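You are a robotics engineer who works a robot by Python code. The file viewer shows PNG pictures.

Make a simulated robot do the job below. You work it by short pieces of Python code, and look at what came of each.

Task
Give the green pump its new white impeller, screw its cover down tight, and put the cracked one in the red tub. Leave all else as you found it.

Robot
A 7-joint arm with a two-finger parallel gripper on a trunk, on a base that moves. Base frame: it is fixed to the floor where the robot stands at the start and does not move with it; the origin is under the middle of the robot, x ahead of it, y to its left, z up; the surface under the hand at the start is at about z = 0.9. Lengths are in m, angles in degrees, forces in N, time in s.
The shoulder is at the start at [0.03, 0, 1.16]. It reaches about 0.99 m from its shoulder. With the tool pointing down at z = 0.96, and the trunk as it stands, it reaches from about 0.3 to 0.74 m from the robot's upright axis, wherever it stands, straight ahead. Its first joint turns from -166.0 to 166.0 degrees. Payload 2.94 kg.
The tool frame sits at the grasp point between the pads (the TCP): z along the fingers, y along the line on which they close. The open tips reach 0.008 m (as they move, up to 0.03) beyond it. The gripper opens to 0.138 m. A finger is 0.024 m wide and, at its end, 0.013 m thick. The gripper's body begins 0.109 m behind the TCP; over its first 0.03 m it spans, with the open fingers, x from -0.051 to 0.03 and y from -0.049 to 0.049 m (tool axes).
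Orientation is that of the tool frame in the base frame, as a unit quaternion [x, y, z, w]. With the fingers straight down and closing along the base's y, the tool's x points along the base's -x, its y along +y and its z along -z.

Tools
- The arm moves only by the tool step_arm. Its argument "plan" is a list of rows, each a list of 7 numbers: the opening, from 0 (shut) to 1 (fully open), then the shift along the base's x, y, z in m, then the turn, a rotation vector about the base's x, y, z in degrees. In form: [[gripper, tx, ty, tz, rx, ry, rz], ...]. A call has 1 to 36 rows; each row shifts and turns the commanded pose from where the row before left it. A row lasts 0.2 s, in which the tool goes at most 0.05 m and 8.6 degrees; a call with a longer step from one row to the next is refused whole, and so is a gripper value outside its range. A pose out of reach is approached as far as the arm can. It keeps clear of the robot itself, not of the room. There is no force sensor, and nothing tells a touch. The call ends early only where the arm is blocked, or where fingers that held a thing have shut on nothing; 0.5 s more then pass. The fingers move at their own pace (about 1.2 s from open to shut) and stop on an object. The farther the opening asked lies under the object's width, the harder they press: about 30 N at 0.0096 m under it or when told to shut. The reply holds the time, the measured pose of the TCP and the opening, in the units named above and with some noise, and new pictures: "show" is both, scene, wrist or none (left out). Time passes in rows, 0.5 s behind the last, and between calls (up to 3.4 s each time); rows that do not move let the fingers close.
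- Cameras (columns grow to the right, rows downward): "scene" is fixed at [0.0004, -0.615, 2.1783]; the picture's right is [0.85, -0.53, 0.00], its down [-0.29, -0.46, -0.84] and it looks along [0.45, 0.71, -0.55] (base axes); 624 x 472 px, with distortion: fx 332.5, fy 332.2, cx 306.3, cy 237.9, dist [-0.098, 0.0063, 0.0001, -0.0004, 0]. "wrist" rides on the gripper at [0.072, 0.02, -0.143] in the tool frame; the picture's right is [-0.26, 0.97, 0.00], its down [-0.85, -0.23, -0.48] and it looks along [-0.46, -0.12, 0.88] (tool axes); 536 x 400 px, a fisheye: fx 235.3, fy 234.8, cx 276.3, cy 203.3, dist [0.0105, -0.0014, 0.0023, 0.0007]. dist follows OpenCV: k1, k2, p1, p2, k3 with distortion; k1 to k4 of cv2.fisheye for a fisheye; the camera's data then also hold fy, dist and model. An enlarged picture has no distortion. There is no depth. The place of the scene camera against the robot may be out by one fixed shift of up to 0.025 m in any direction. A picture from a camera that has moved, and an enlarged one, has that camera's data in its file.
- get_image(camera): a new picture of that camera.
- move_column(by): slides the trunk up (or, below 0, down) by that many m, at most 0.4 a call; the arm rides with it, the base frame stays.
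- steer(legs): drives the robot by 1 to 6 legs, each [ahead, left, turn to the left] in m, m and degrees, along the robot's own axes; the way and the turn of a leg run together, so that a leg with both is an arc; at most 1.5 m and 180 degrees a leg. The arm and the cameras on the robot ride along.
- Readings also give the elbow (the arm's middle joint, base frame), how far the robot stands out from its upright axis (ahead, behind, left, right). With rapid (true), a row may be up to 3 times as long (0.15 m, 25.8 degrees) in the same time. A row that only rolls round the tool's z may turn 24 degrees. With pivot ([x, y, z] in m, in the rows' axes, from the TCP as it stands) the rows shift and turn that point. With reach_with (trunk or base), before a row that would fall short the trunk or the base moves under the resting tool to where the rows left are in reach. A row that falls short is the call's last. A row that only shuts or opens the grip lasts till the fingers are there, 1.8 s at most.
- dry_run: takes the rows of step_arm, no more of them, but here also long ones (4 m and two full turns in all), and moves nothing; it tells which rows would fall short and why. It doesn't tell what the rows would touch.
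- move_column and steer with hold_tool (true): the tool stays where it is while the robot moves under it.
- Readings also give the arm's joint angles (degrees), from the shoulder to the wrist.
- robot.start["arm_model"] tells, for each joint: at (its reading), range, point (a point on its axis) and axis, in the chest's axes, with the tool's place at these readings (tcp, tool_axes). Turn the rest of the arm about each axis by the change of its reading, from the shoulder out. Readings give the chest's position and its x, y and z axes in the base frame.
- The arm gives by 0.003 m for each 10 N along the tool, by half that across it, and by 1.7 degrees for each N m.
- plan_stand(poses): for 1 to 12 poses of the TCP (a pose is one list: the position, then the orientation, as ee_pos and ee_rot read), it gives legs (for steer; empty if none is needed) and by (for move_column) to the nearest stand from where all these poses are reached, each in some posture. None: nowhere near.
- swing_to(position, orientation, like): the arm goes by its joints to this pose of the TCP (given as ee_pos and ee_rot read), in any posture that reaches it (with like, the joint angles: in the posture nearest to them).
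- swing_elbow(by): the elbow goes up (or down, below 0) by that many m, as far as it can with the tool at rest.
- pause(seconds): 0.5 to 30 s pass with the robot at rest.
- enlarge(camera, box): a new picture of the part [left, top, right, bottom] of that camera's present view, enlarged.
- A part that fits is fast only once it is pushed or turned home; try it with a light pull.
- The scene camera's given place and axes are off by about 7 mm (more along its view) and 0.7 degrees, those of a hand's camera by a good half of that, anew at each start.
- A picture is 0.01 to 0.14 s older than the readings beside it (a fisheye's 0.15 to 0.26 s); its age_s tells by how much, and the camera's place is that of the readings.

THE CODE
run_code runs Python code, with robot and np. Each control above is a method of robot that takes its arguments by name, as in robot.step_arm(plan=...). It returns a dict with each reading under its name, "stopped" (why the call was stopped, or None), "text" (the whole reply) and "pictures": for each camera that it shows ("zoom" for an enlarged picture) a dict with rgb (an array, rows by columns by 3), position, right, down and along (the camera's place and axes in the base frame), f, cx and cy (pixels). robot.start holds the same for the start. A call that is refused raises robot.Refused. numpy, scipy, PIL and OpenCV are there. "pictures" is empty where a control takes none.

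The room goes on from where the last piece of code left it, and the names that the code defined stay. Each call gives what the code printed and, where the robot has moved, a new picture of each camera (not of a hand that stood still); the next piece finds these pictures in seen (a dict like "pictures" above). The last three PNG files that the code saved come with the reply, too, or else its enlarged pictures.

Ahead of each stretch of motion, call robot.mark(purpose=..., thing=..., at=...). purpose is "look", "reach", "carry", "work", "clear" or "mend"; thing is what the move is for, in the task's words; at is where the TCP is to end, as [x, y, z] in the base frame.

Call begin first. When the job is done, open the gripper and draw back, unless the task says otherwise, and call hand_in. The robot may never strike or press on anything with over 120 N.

Request:
begin()

```text
The code runs in /workdir/runs/start0.
time: 0.0
ee_pos: [0.4665, 0.0691, 1.2532]
ee_rot: [0.0, 1.0, 0.0, 0.0]
opening: 0.1382
joint angles: [-12.4, 9.1, -4.1, 84.0, 0.7, 86.9, 8.4]
elbow: [0.119, 0.0167, 1.5086]
trunk travel left (down, up): [-0.38, 0.073]
robot x, y, heading: [0.0016, -0.0011, 0.0]
stands out: [0.518, 0.283, 0.283, 0.283]
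chest position: [0.001, 0.0001, 1.1603]
chest axes: [[1.0, 0.0, 0.0], [0.0, 1.0, 0.0], [0.0, 0.0, 1.0]]
at 0 s; pictures: scene, wrist
```

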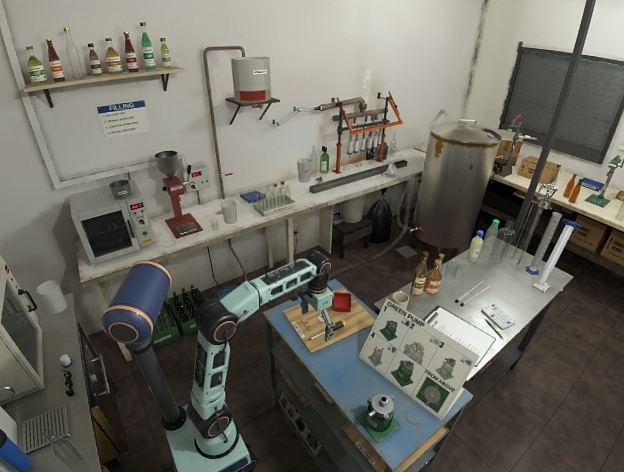

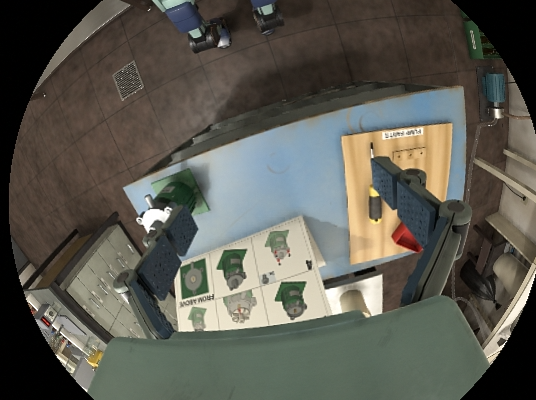

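```python
from PIL import Image
import cv2
def sv(p,name,scale=1):
    im=Image.fromarray(p['rgb'] if isinstance(p,dict) else p)
    if scale!=1: im=im.resize((int(im.width*scale),int(im.height*scale)),Image.LANCZOS)
    im.save(name)
print(robot.start.keys())
print(robot.start['arm_model'])
for k,v in robot.start['pictures'].items(): print(k,{a:b for a,b in v.items() if a!='rgb'})
r=robot.enlarge(camera='scene',box=[350,290,490,430]); z=r['pictures']['zoom']; print({a:b for a,b in z.items() if a!='rgb'},z['rgb'].shape); sv(z,'a.png')
r=robot.enlarge(camera='scene',box=[350,385,410,445]); sv(r['pictures']['zoom'],'b.png')
r=robot.enlarge(camera='scene',box=[280,275,380,360]); sv(r['pictures']['zoom'],'c.png')
```

```text
dict_keys(['stopped', 'text', 'time', 'ee_pos', 'ee_rot', 'opening', 'joint angles', 'elbow', 'trunk travel left (down, up)', 'robot x, y, heading', 'stands out', 'chest position', 'chest axes', 'pictures', 'arm_model'])
{'at': [-12.45, 9.13, -4.05, 83.99, 0.69, 86.9, 8.37], 'range': [[-164.0, 164.0], [-84.0, 118.0], [-147.0, 147.0], [2.0, 147.0], [-164.0, 164.0], [-115.0, 115.0], [-172.0, 172.0]], 'point': [[0.03, 0.0, -0.14], [0.03, 0.0, 0.0], [0.0468, 0.0037, 0.1066], [0.1192, 0.0172, 0.35], [0.2316, 0.0342, 0.3781], [0.4667, 0.069, 0.3653], [0.4667, 0.069, 0.2953]], 'axis': [[0.0, 0.0, -1.0], [-0.2155, 0.9765, 0.0], [0.155, 0.0342, 0.9873], [-0.1469, 0.9891, -0.0112], [0.9878, 0.1461, -0.054], [-0.1462, 0.9892, 0.0007], [0.0, 0.0007, -1.0]], 'slides': [False, False, False, False, False, False, False], 'tcp': [0.4667, 0.0692, 0.0933], 'tool_axes': [[-1.0, -0.0007, 0.0], [-0.0007, 1.0, 0.0007], [0.0, 0.0007, -1.0]]}
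scene {'position': array([ 4.0000e-04, -6.1500e-01,  2.1783e+00]), 'right': array([ 0.8461, -0.533 ,  0.    ]), 'down': array([-0.2915, -0.4628, -0.8372]), 'along': array([ 0.4462,  0.7083, -0.547 ]), 'f': 332.5, 'cx': 306.3, 'cy': 237.9, 'fy': 332.2, 'dist': array([-0.098 ,  0.0063,  0.0001, -0.0004,  0.    ]), 'model': 'radial', 'age_s': 0.112}
wrist {'position': array([0.3937, 0.0875, 1.3956]), 'right': array([0.2605, 0.9654, 0.0013]), 'down': array([ 0.8494, -0.2298,  0.4751]), 'along': array([ 0.459 , -0.1226, -0.8799]), 'f': 235.3, 'cx': 276.3, 'cy': 203.3, 'fy': 234.8, 'dist': array([ 0.0105, -0.0014,  0.0023,  0.0007]), 'model': 'fisheye', 'age_s': 0.234}
{'position': array([ 4.0000e-04, -6.1500e-01,  2.1783e+00]), 'right': array([ 0.8461, -0.533 ,  0.    ]), 'down': array([-0.2915, -0.4628, -0.8372]), 'along': array([ 0.4462,  0.7083, -0.547 ]), 'f': 1016.0, 'cx': -56.8, 'cy': -160.2, 'age_s': 0.112} (471, 624, 3)
at 0 s; pictures: a.png, b.png, c.png
```

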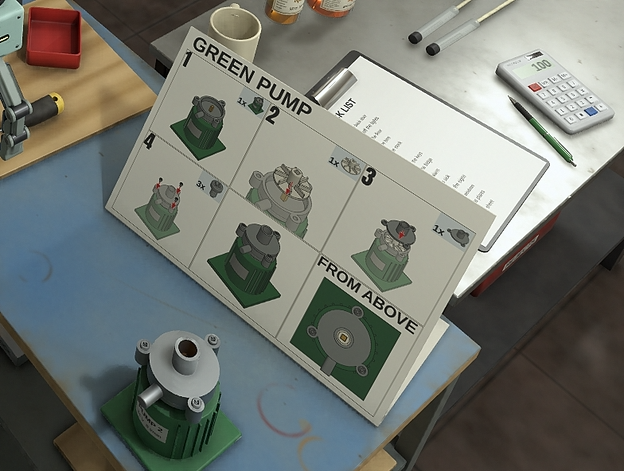

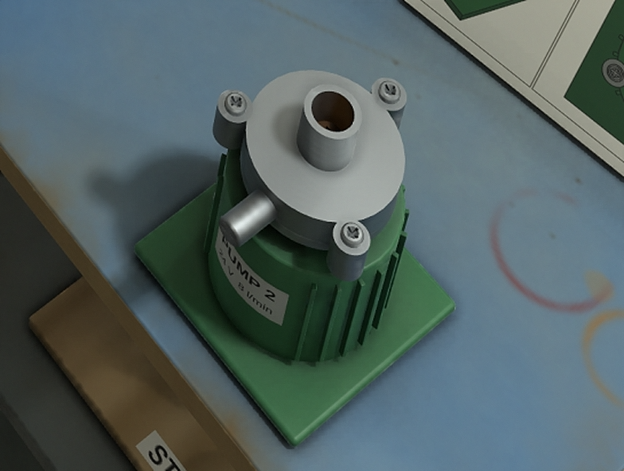

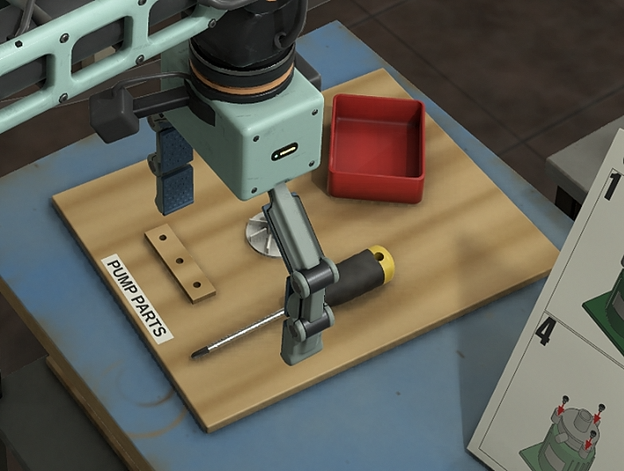

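```python
r=robot.enlarge(camera='scene',box=[365,310,445,370]); sv(r['pictures']['zoom'],'a.png',1.5)
r=robot.enlarge(camera='scene',box=[405,345,485,420]); sv(r['pictures']['zoom'],'b.png',1.5)
r=robot.enlarge(camera='scene',box=[355,335,425,395]); sv(r['pictures']['zoom'],'c.png',1.5)
```

```text
at 0 s; pictures: a.png, b.png, c.png
```

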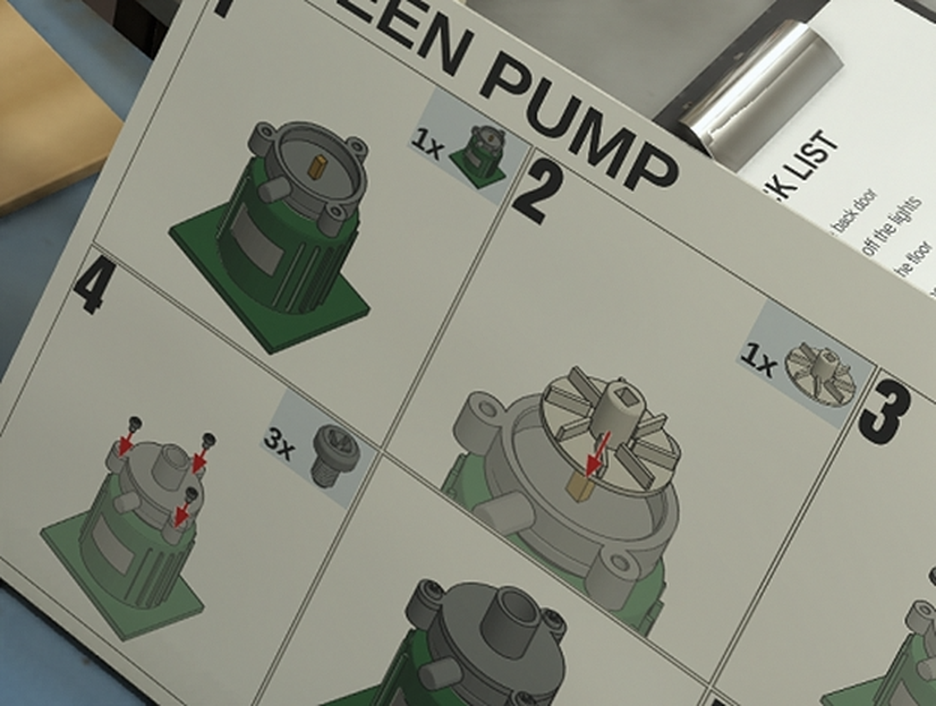

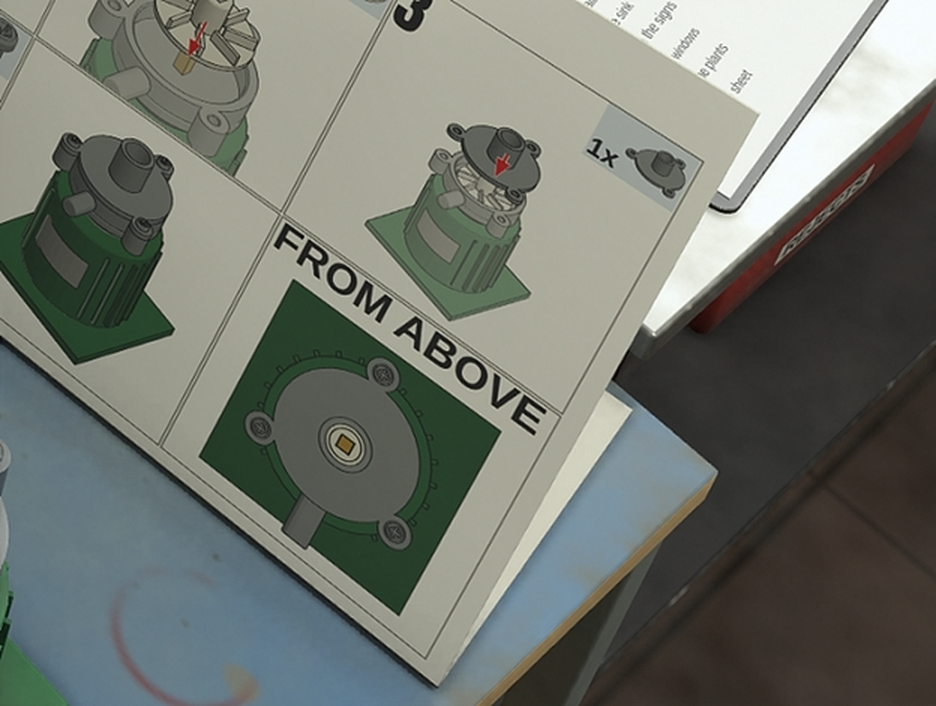

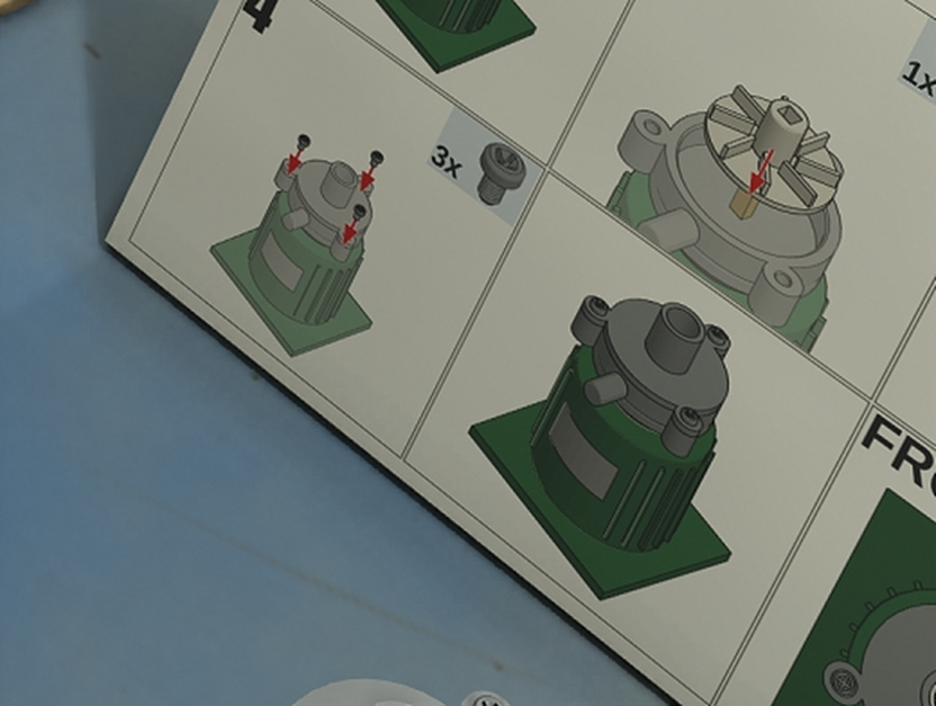

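```python
r=robot.enlarge(camera='wrist',box=[170,210,330,335]); sv(r['pictures']['zoom'],'a.png',1.7)
r=robot.enlarge(camera='wrist',box=[335,115,465,265]); w0b=r['pictures']['zoom']; sv(w0b,'b.png',1.7)
r=robot.enlarge(camera='wrist',box=[120,160,220,245]); w0p=r['pictures']['zoom']; sv(w0p,'c.png',1.7)
```

```text
at 0 s; pictures: a.png, b.png, c.png
```

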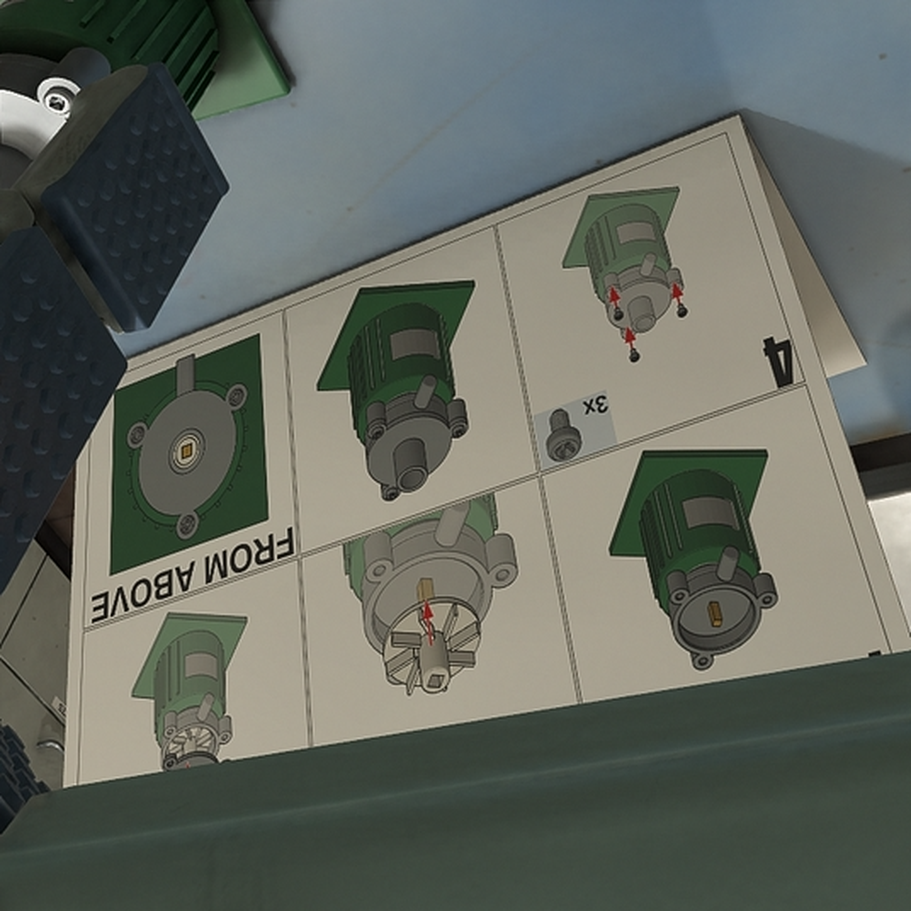

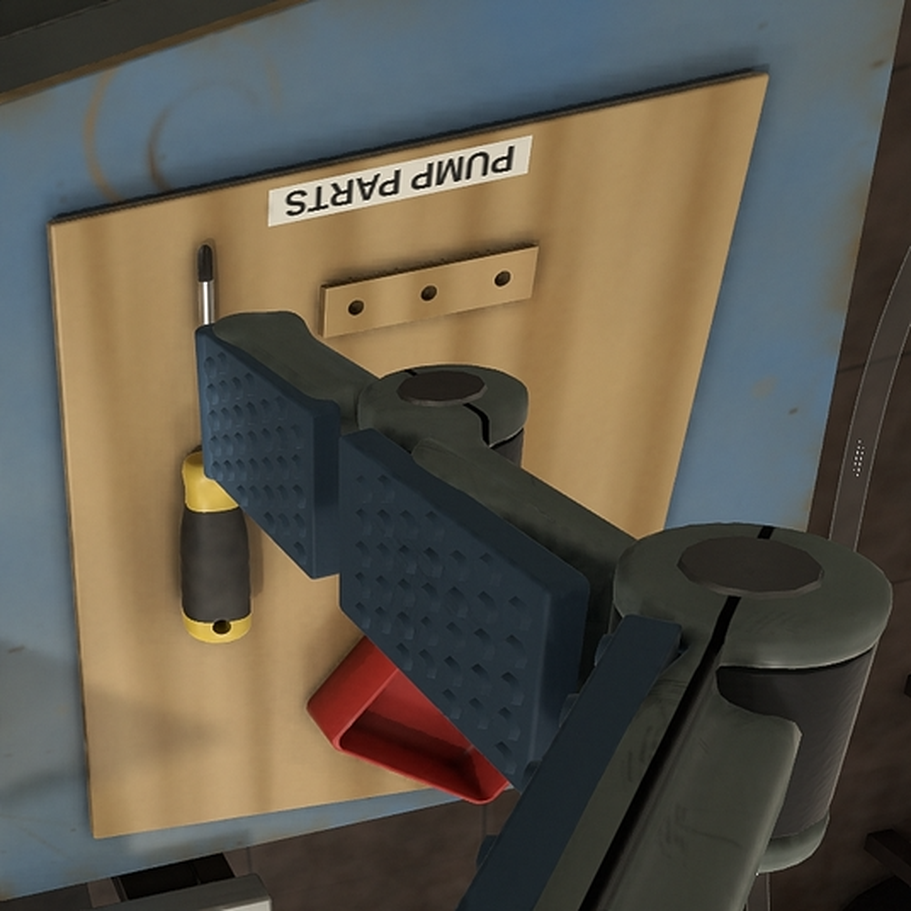

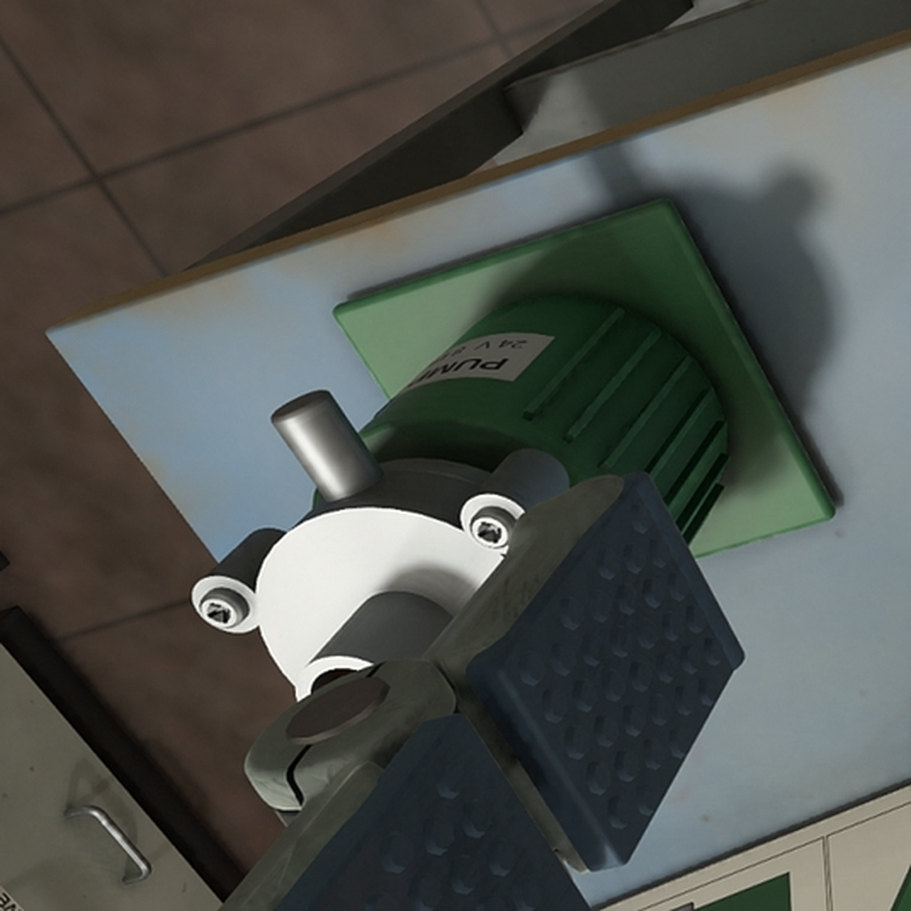

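```python
from scipy.spatial.transform import Rotation as R
from scipy.optimize import least_squares
np.set_printoptions(precision=4,suppress=True,linewidth=150)
def meta(p): return {a:b for a,b in p.items() if a!='rgb'}
def ray(p,u,v):
    if 'model' in p and 'dist' in p:
        K=np.array([[p['f'],0,p['cx']],[0,p.get('fy',p['f']),p['cy']],[0,0,1.]])
        pt=np.array([[[u,v]]],float)
        if p['model']=='fisheye': x,y=cv2.fisheye.undistortPoints(pt,K,np.array(p['dist'],float))[0,0]
        else: x,y=cv2.undistortPoints(pt,K,np.array(p['dist'],float))[0,0]
    else:
        x=(u-p['cx'])/p['f']; y=(v-p['cy'])/p.get('fy',p['f'])
    d=x*np.array(p['right'])+y*np.array(p['down'])+np.array(p['along'])
    return np.array(p['position']),d/np.linalg.norm(d)
def proj(p,X):
    X=np.atleast_2d(X)-np.array(p['position'])
    c=np.stack([X@p['right'],X@p['down'],X@p['along']],1)
    if 'model' in p and 'dist' in p:
        K=np.array([[p['f'],0,p['cx']],[0,p.get('fy',p['f']),p['cy']],[0,0,1.]])
        if p['model']=='fisheye': return cv2.fisheye.projectPoints(c[None],np.zeros(3),np.zeros(3),K,np.array(p['dist'],float))[0][0]
        return cv2.projectPoints(c,np.zeros(3),np.zeros(3),K,np.array(p['dist'],float))[0][:,0]
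    return np.stack([p['cx']+p['f']*c[:,0]/c[:,2],p['cy']+p.get('fy',p['f'])*c[:,1]/c[:,2]],1)
def onz(p,u,v,z):
    o,d=ray(p,u,v); return o+d*(z-o[2])/d[2]
def tri(*obs):
    A=np.zeros((3,3));b=np.zeros(3);rs=[ray(*o) for o in obs]
    for o,d in rs:
        M=np.eye(3)-np.outer(d,d);A+=M;b+=M@o
    X=np.linalg.solve(A,b)
    return X,[round(float(np.linalg.norm(np.cross(X-o,d))),4) for o,d in rs]
def zoom(cam,box):
    return robot.enlarge(camera=cam,box=[int(round(b)) for b in box])['pictures']['zoom']
s0p=zoom('scene',[350,385,410,445]); s0b=zoom('scene',[280,275,380,360])
print(meta(w0p),w0p['rgb'].shape); print(meta(w0b)); print(meta(s0p)); print(meta(s0b))
k=1.7
for n,a,b in [('screwL',(235,101),(489,530)),('screwR',(352,233),(219,611)),('base1',(135,247),(670,199)),('base2',(292,443),(334,310)),('outlet',(231,236),(300,405))]:
    print(n,tri((s0p,*a),(w0p,b[0]/k,b[1]/k)))
for n,a,b in [('tip',(192,356),(205,244)),('h1',(197,284),(355,307)),('h2',(179,261),(429,293)),('h3',(163,237),(502,278)),('c1',(208,429),(50,224)),('c2',(52,197),(768,73)),('hole',(379,256),(221,627))]:
    print(n,tri((s0b,*a),(w0b,b[0]/k,b[1]/k)))
z=zoom('scene',[305,310,350,345]); sv(z,'a.png',1.5); s0d=z
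z=zoom('scene',[362,388,402,422]); sv(z,'b.png',1.5); s0t=z
z=zoom('scene',[200,230,560,472]); sv(z,'c.png',1.8)
```

```text
{'position': array([0.3937, 0.0875, 1.3956]), 'right': array([0.2605, 0.9654, 0.0013]), 'down': array([ 0.8494, -0.2298,  0.4751]), 'along': array([ 0.459 , -0.1226, -0.8799]), 'f': 982.9, 'cx': 775.3, 'cy': 271.8, 'age_s': 0.234} (536, 536, 3)
{'position': array([0.3937, 0.0875, 1.3956]), 'right': array([0.2605, 0.9654, 0.0013]), 'down': array([ 0.8494, -0.2298,  0.4751]), 'along': array([ 0.459 , -0.1226, -0.8799]), 'f': 625.3, 'cx': -153.2, 'cy': 319.8, 'age_s': 0.234}
{'position': array([ 0.0004, -0.615 ,  2.1783]), 'right': array([ 0.8461, -0.533 ,  0.    ]), 'down': array([-0.2915, -0.4628, -0.8372]), 'along': array([ 0.4462,  0.7083, -0.547 ]), 'f': 2301.5, 'cx': -221.1, 'cy': -1041.4, 'age_s': 0.112}
{'position': array([ 0.0004, -0.615 ,  2.1783]), 'right': array([ 0.8461, -0.533 ,  0.    ]), 'down': array([-0.2915, -0.4628, -0.8372]), 'along': array([ 0.4462,  0.7083, -0.547 ]), 'f': 1794.1, 'cx': 181.3, 'cy': -200.9, 'age_s': 0.112}
screwL (array([ 0.5529, -0.1717,  1.0328]), [0.0053, 0.0053])
screwR (array([ 0.5572, -0.253 ,  1.0311]), [0.0051, 0.0051])
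base1 (array([ 0.5154, -0.1532,  0.9005]), [0.0054, 0.0054])
base2 (array([ 0.5205, -0.2729,  0.9013]), [0.0046, 0.0046])
outlet (array([ 0.5148, -0.2152,  1.0118]), [0.0048, 0.0048])
tip (array([0.5515, 0.2527, 0.933 ]), [0.0056, 0.0056])
h1 (array([0.5965, 0.3149, 0.9354]), [0.0059, 0.0059])
h2 (array([0.5967, 0.3446, 0.938 ]), [0.0053, 0.0053])
h3 (array([0.5907, 0.3632, 0.9558]), [0.0057, 0.0057])
c1 (array([0.5297, 0.1929, 0.9171]), [0.0053, 0.0053])
c2 (array([0.5139, 0.416 , 1.0046]), [0.0005, 0.0005])
hole (array([0.76  , 0.2562, 0.926 ]), [0.0062, 0.0062])
at 0 s; pictures: a.png, b.png, c.png
```

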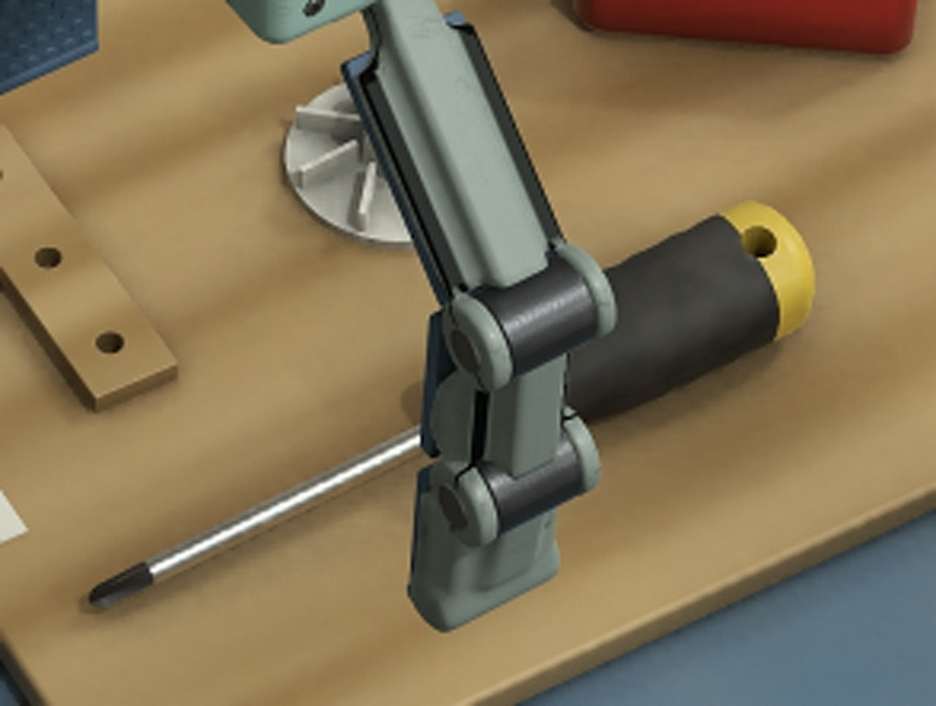

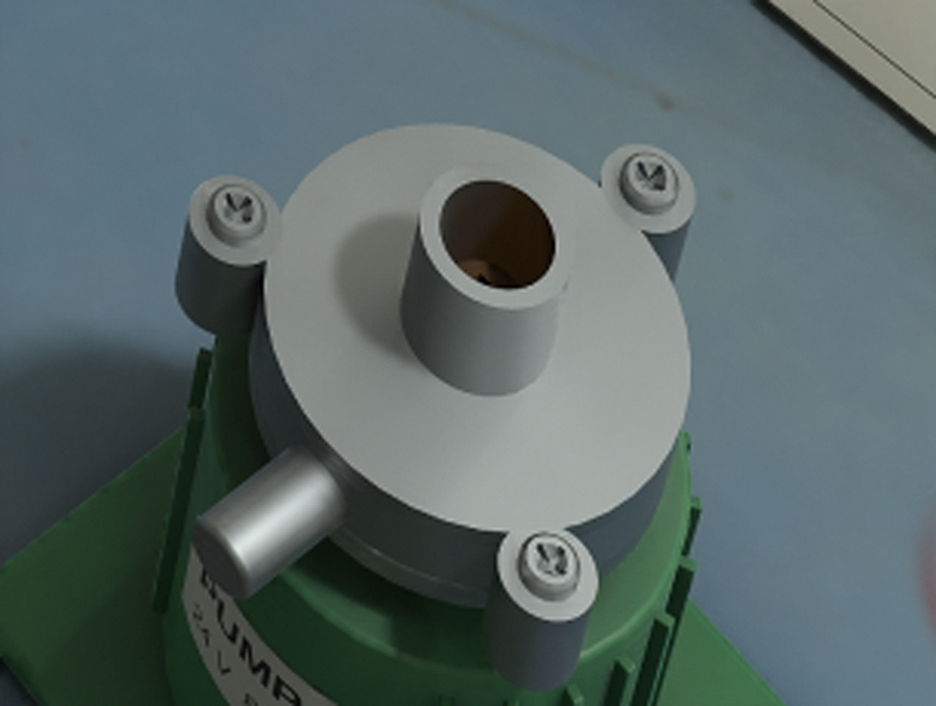

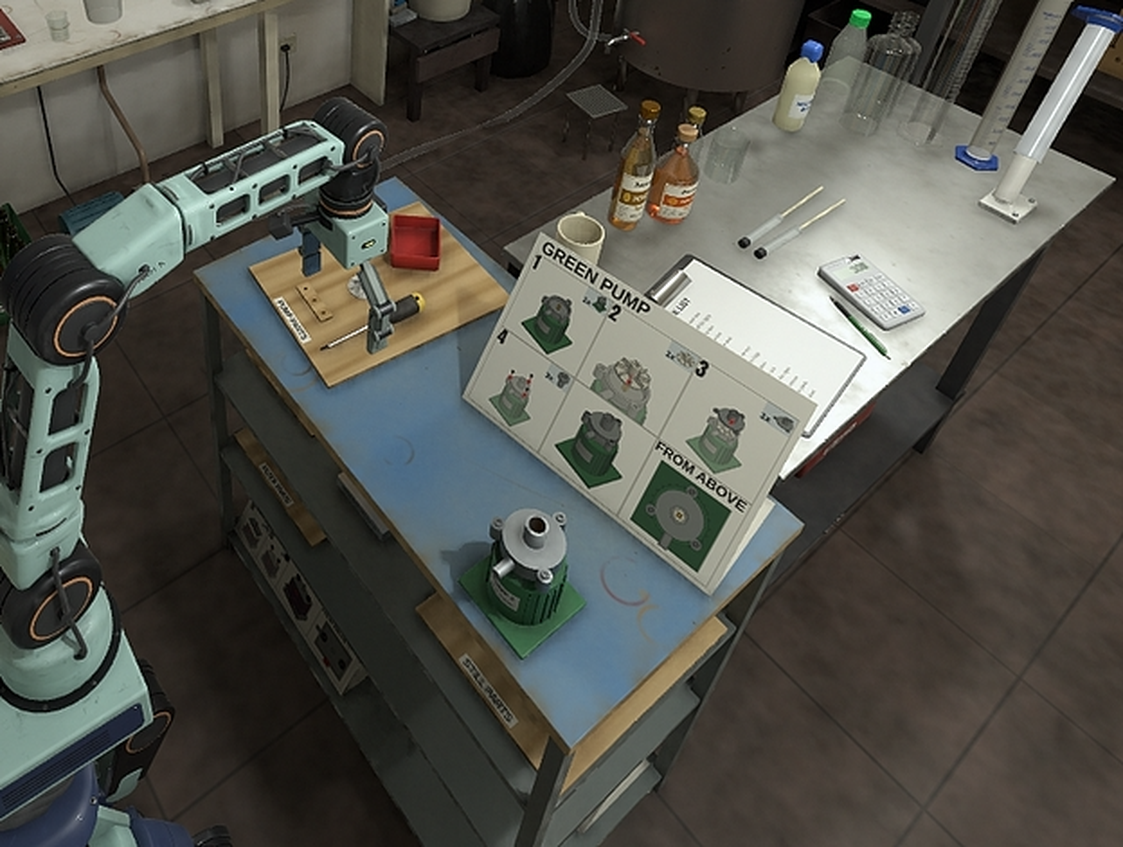

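```python
r=robot.get_image(camera='wrist'); print(r.keys()); print(r['text'])
r=robot.get_image(camera='wrist'); print(r['text'])
zc=z
for n,u,v,h in [('tFR',567,750,.9),('tFL',195,271,.9),('tBR',803,523,.9),('tBL',395,178,.9),('cardL',463,399,.9),('cardR',710,595,.9),('bd1',329,386,.91),('bd2',248,267,.91),('bd3',420,201,.91)]:
    print(n,onz(zc,u/1.8,v/1.8,h))
for n,u,v,h in [('tip',192,356,.915),('end',389,262,.926),('imp',272,234,.912),('h1',197,284,.92),('h2',179,261,.92),('h3',163,237,.92),('tub1',333,96,.945),('tub2',424,101,.945),('tub3',424,178,.945),('tub4',329,172,.945),('c1',208,429,.91),('c2',52,197,.91)]:
    print('s',n,onz(s0b,u,v,h))
for n,u,v,h in [('tip',205,244,.915),('end',217,642,.926),('hl',181,560,.926),('hr',249,560,.926),('hf',207,452,.922),('h1',355,307,.92),('h2',429,293,.92),('h3',502,278,.92),('c1',50,224,.91),('c2',768,73,.91),('c3',93,838,.91)]:
    print('w',n,onz(w0b,u/k,v/k,h))
print(onz(w0p,47/k,333/k,.9),onz(w0p,900/k,52/k,.9))
ws=robot.start['pictures']['wrist']
for u,v in [(300,120),(400,96),(463,87)]: print(onz(ws,u,v,.9))
z=zoom('wrist',[150,0,480,190]); sv(z,'a.png',1.7)
```

```text
dict_keys(['stopped', 'text', 'taken', 'pictures'])
taken
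taken
tFR [ 0.5034 -0.3758  0.9   ]
tFL [0.4708 0.555  0.9   ]
tBR [ 0.9922 -0.3546  0.9   ]
tBL [0.9485 0.5713 0.9   ]
cardL [0.7144 0.0674 0.9   ]
cardR [ 0.7953 -0.3492  0.9   ]
bd1 [0.5397 0.1981 0.91  ]
bd2 [0.5556 0.5021 0.91  ]
bd3 [0.9415 0.4766 0.91  ]
s tip [0.5652 0.2641 0.915 ]
s end [0.7701 0.2503 0.926 ]
s imp [0.7067 0.3461 0.912 ]
s h1 [0.6103 0.3264 0.92  ]
s h2 [0.6111 0.3583 0.92  ]
s h3 [0.6141 0.3911 0.92  ]
s tub1 [0.845  0.4404 0.945 ]
s tub2 [0.9177 0.386  0.945 ]
s tub3 [0.8508 0.3025 0.945 ]
s tub4 [0.7791 0.357  0.945 ]
s c1 [0.538  0.1962 0.91  ]
s c2 [0.5553 0.4999 0.91  ]
w tip [0.5519 0.2606 0.915 ]
w end [0.7617 0.2504 0.926 ]
w hl [0.7062 0.2355 0.926 ]
w hr [0.7152 0.2687 0.926 ]
w hf [0.6512 0.2531 0.922 ]
w h1 [0.5969 0.3229 0.92  ]
w h2 [0.5989 0.3551 0.92  ]
w h3 [0.6004 0.3865 0.92  ]
w c1 [0.5265 0.196  0.91  ]
w c2 [0.5431 0.4947 0.91  ]
w c3 [0.9007 0.175  0.91  ]
[ 0.4992 -0.3658  0.9   ] [ 0.4859 -0.0655  0.9   ]
[0.474  0.1177 0.9   ]
[0.4631 0.3522 0.9   ]
[0.4568 0.5487 0.9   ]
at 0 s; pictures: a.png
```

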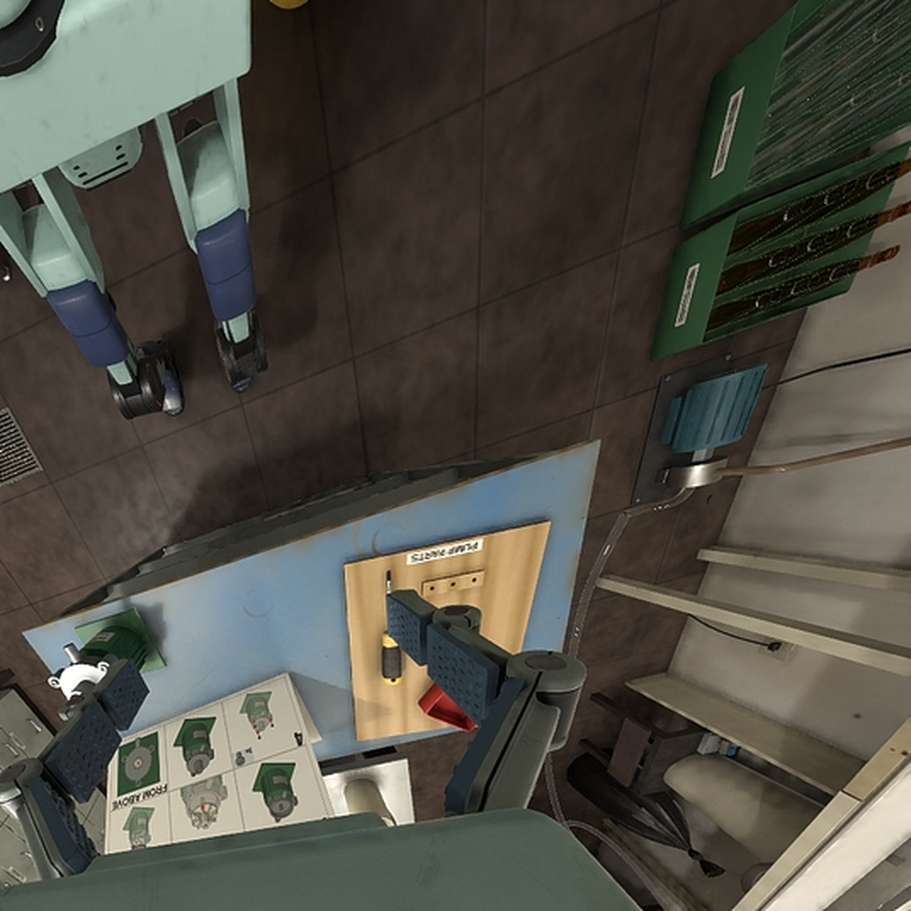

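```python
R0=R.from_quat([0,1,0,0])
def Rz(a): return R.from_euler('z',a,degrees=True)
def Ry(a): return R.from_euler('y',a,degrees=True)
def Rx(a): return R.from_euler('x',a,degrees=True)
class C: pass
cmd=C(); cmd.p=np.array(robot.start['ee_pos'],float); cmd.R=R.from_quat(robot.start['ee_rot']); cmd.g=1.0
def rows_from(poses,p=None,Rr=None):
    p=cmd.p if p is None else p; Rr=cmd.R if Rr is None else Rr
    rows=[]
    for g,q,S in poses:
        rows.append([float(g),*map(float,np.array(q)-p),*map(float,(S*Rr.inv()).as_rotvec(degrees=True))]); p=np.array(q,float);Rr=S
    return rows
beta=22
Rg=Rz(-3)*Ry(beta)*R0
print(Rg.as_matrix())
def Rw(psi): return Rz(psi)*Ry(-90+beta)*R0
print(Rw(0).as_matrix())
for sh in [np.array([0.13,0.08,0]),np.array([0.13,0.14,0])]:
  for S in [(0.553,-0.172),(0.626,-0.21)]:
    T=np.array([*S,1.19])-sh
    ps=[(0.5,np.array([0.75,0.25,1.03])-sh,Rg),(0.5,np.array([0.72,0.252,0.945])-sh,Rg),(0.5,np.array([0.70,0.22,1.1])-sh,Rg),(0.5,T,Rw(-90))]+[(0.5,T,Rw(a)) for a in (-120,-90,-60,-30,0,30,50)]
    r=robot.dry_run(plan=rows_from(ps)); print(sh,S,r['text'])
```

```text
[[-0.9259  0.0523 -0.3741]
 [ 0.0485  0.9986  0.0196]
 [ 0.3746 -0.     -0.9272]]
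[[-0.3746  0.      0.9272]
 [ 0.      1.      0.    ]
 [-0.9272  0.     -0.3746]]
[0.13 0.08 0.  ] (0.553, -0.172) would fall short: row 1, 8, 9, 10 (row 1: joint 6 at its end (1 is at the shoulder); short by 0.005 m and 0.0 degrees; another posture of the arm reaches the last pose; with reach_with the robot looks for a place from which the rows are in reach)
[0.13 0.08 0.  ] (0.626, -0.21) would fall short: row 1 (row 1: joint 6 at its end (1 is at the shoulder); short by 0.005 m and 0.0 degrees; another posture of the arm reaches the last pose; with reach_with the robot looks for a place from which the rows are in reach)
[0.13 0.14 0.  ] (0.553, -0.172) every row is in reach
[0.13 0.14 0.  ] (0.626, -0.21) every row is in reach
at 0 s; pictures: scene, wrist
```

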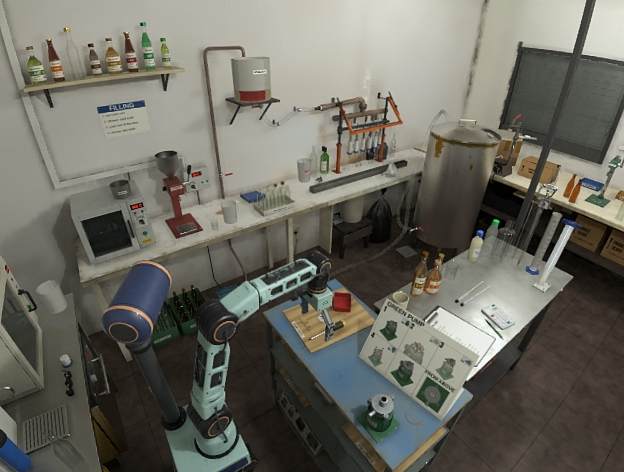

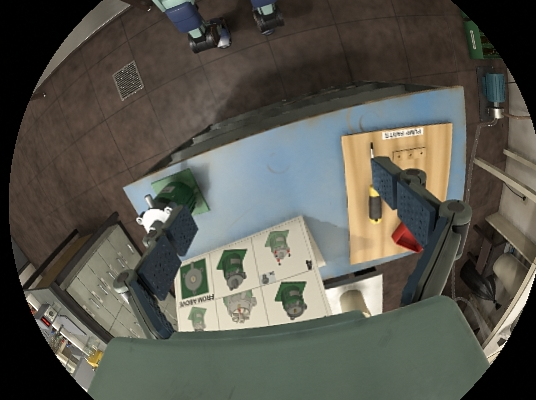

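```python
robot.mark(purpose='reach',thing='screwdriver',at=[0.72,0.252,0.945])
r=robot.steer(legs=[[0.13,0.14,0]]); print(r['text'])
last=r
def sync(r):
    cmd.p=np.array(r['ee_pos'],float); cmd.R=R.from_quat(r['ee_rot'])
sync(r)
def cur(cam): return robot.get_image(camera=cam)['pictures'][cam]
def zat(cam,X,half,full=None):
    p=full or cur(cam); u,v=proj(p,np.array(X,float))[0]
    H,W=p['rgb'].shape[:2]; hv=half if cam=='wrist' else half*0.75
    u=min(max(u,half),W-half); v=min(max(v,hv),H-hv)
    return zoom(cam,[u-half,v-hv,u+half,v+hv])
w1b=zat('wrist',[0.68,0.32,0.92],85); sv(w1b,'a.png',2)
s1b=zat('scene',[0.68,0.32,0.92],35); sv(s1b,'b.png',2)
```

```text
time: 2.0
ee_pos: [0.5967, 0.2089, 1.2545]
ee_rot: [0.001, 1.0, 0.0, 0.0]
opening: 0.1382
joint angles: [-12.5, 9.1, -4.1, 84.0, 0.7, 86.9, 8.4]
elbow: [0.249, 0.1572, 1.512]
trunk travel left (down, up): [-0.38, 0.073]
robot x, y, heading: [0.1322, 0.1413, -0.1]
stands out: [0.517, 0.283, 0.283, 0.283]
chest position: [0.1304, 0.1406, 1.161]
chest axes: [[1.0, -0.0033, 0.0003], [0.0033, 1.0, 0.0002], [-0.0003, -0.0002, 1.0]]
at 2 s; pictures: scene, wrist, a.png, b.png
```

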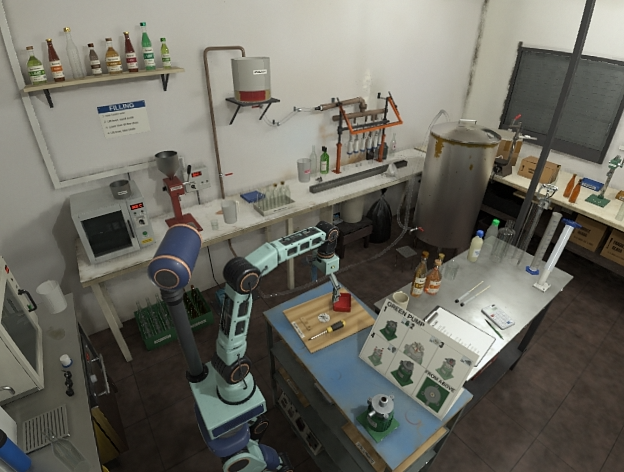

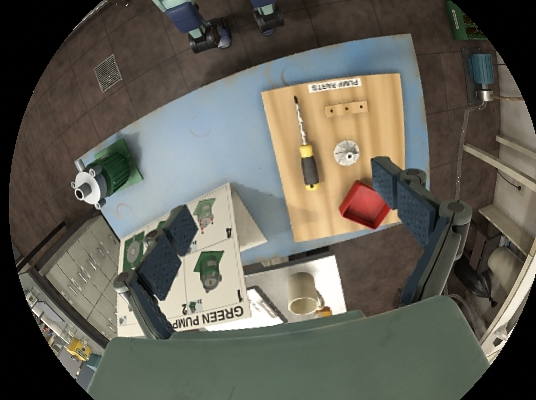

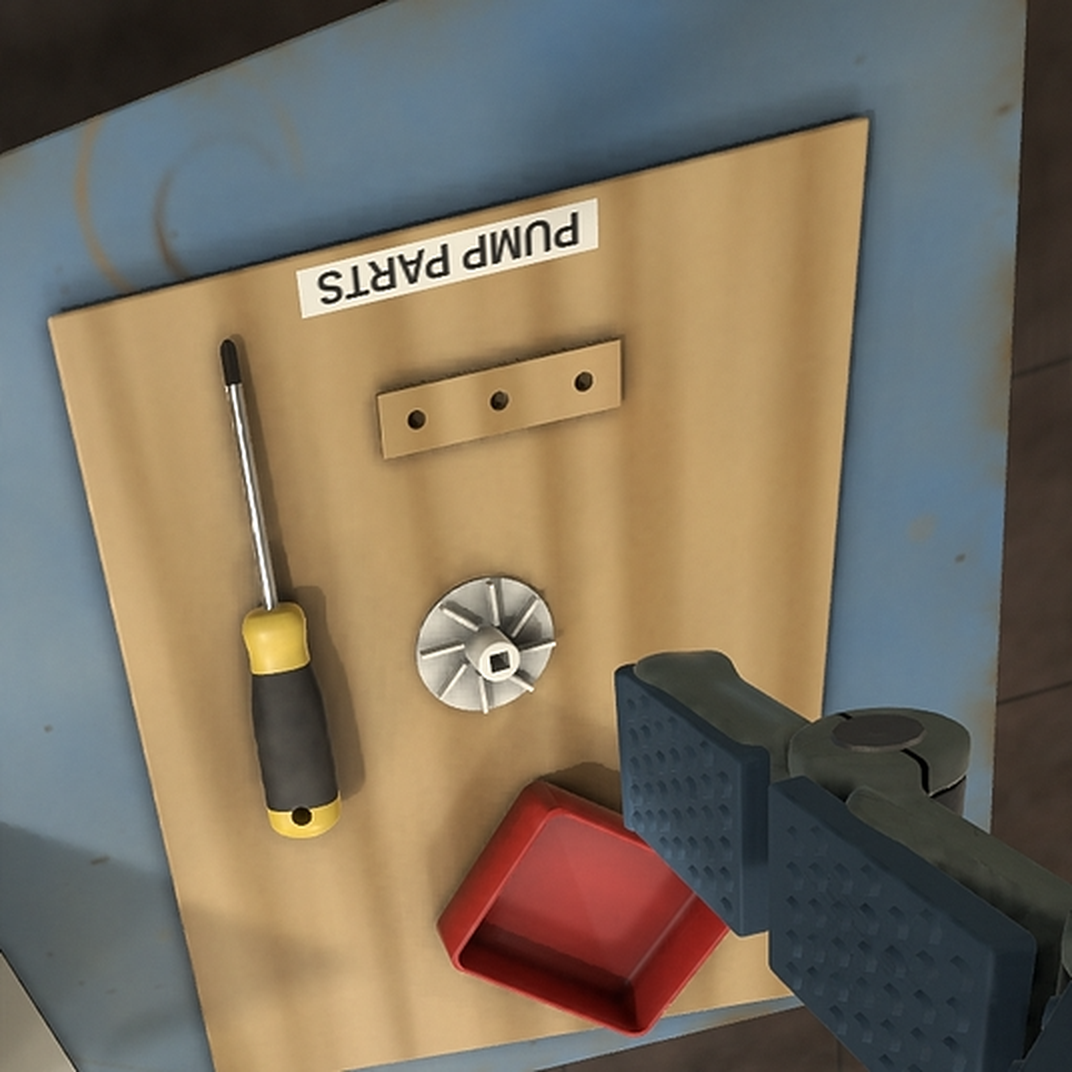

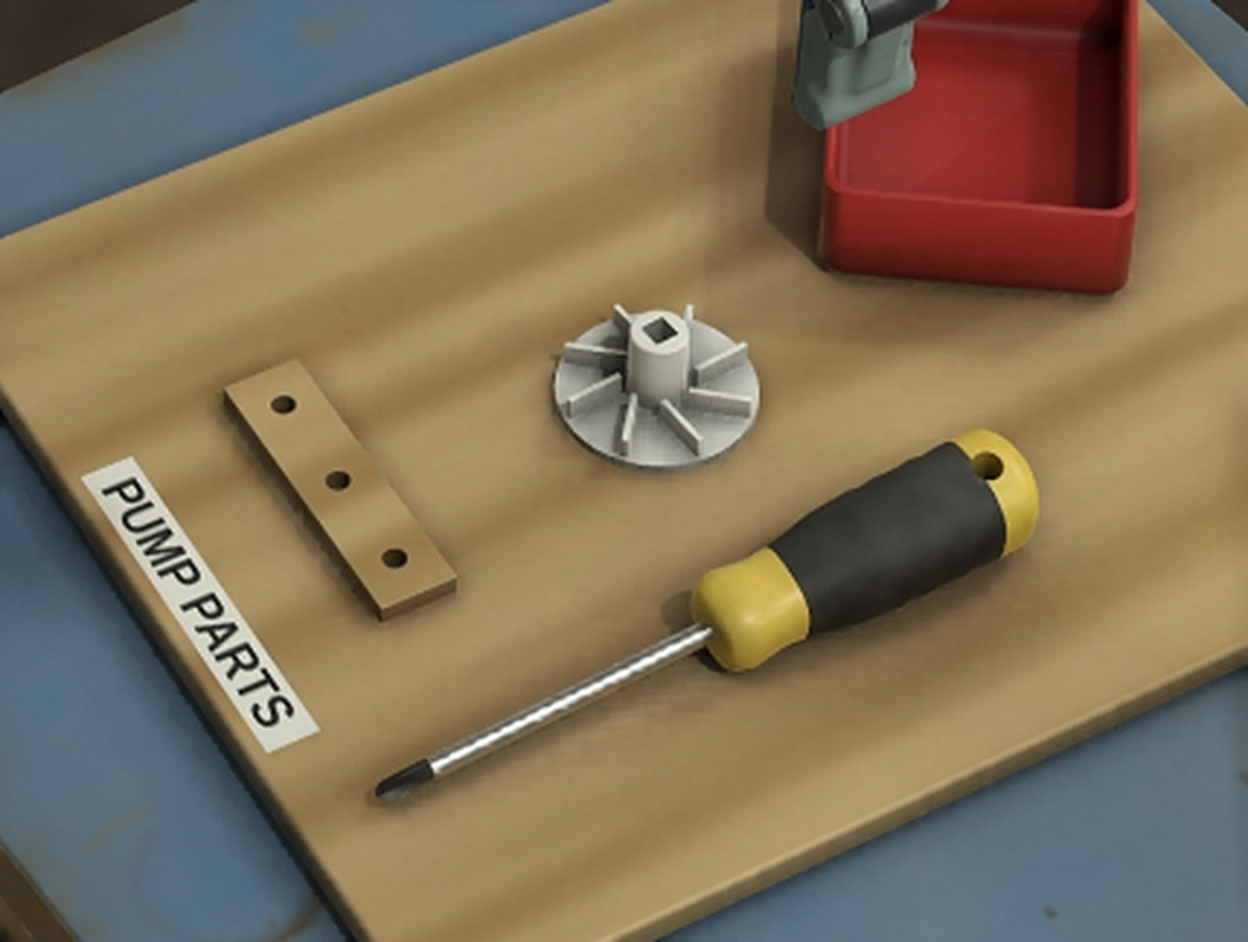

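```python
for i in range(5):
    p=cur('wrist'); print(p['position'],p['right'],p['along'])
for n,a,b in [('tip',(228,339),(205,244)),('h1',(416,419),(355,307)),('h2',(499,400),(429,293)),('h3',(584,381),(502,278)),('c1',(49,321),(50,224)),('c2',(868,118),(768,73)),('hole',(301,816),(221,627))]:
    print(n,tri((w1b,a[0]/2,a[1]/2),(w0b,b[0]/k,b[1]/k)))
fL=zoom('wrist',[130,185,220,275]); fR=zoom('wrist',[350,140,440,230])
sv(np.hstack([fL['rgb'],fR['rgb']]),'a.png',1.5)
w1i=zat('wrist',[0.695,0.343,0.92],30); w1t=zat('wrist',[0.56,0.26,0.92],30)
sv(np.hstack([w1i['rgb'],w1t['rgb']]),'b.png',1.5)
w1p=zat('wrist',[0.58,-0.21,1.0],35); sv(w1p,'c.png',2)
```

```text
[0.5225 0.2262 1.396 ] [0.2645 0.9644 0.0006] [ 0.4604 -0.1258 -0.8788]
[0.5225 0.2262 1.396 ] [0.2645 0.9644 0.0006] [ 0.4604 -0.1258 -0.8788]
[0.5225 0.2262 1.396 ] [0.2645 0.9644 0.0006] [ 0.4604 -0.1258 -0.8788]
[0.5225 0.2262 1.396 ] [0.2645 0.9644 0.0006] [ 0.4604 -0.1258 -0.8788]
[0.5225 0.2262 1.396 ] [0.2645 0.9644 0.0006] [ 0.4604 -0.1258 -0.8788]
tip (array([0.5504, 0.2582, 0.9208]), [0.0005, 0.0005])
h1 (array([0.5968, 0.3221, 0.921 ]), [0.0004, 0.0004])
h2 (array([0.5983, 0.3535, 0.9223]), [0.0005, 0.0005])
h3 (array([0.6006, 0.3861, 0.9202]), [0.0004, 0.0004])
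c1 (array([0.5266, 0.1949, 0.9123]), [0.0009, 0.0009])
c2 (array([0.5424, 0.492 , 0.9128]), [0.0004, 0.0004])
hole (array([0.7383, 0.2456, 0.9456]), [0.0007, 0.0007])
at 2 s; pictures: a.png, b.png, c.png
```

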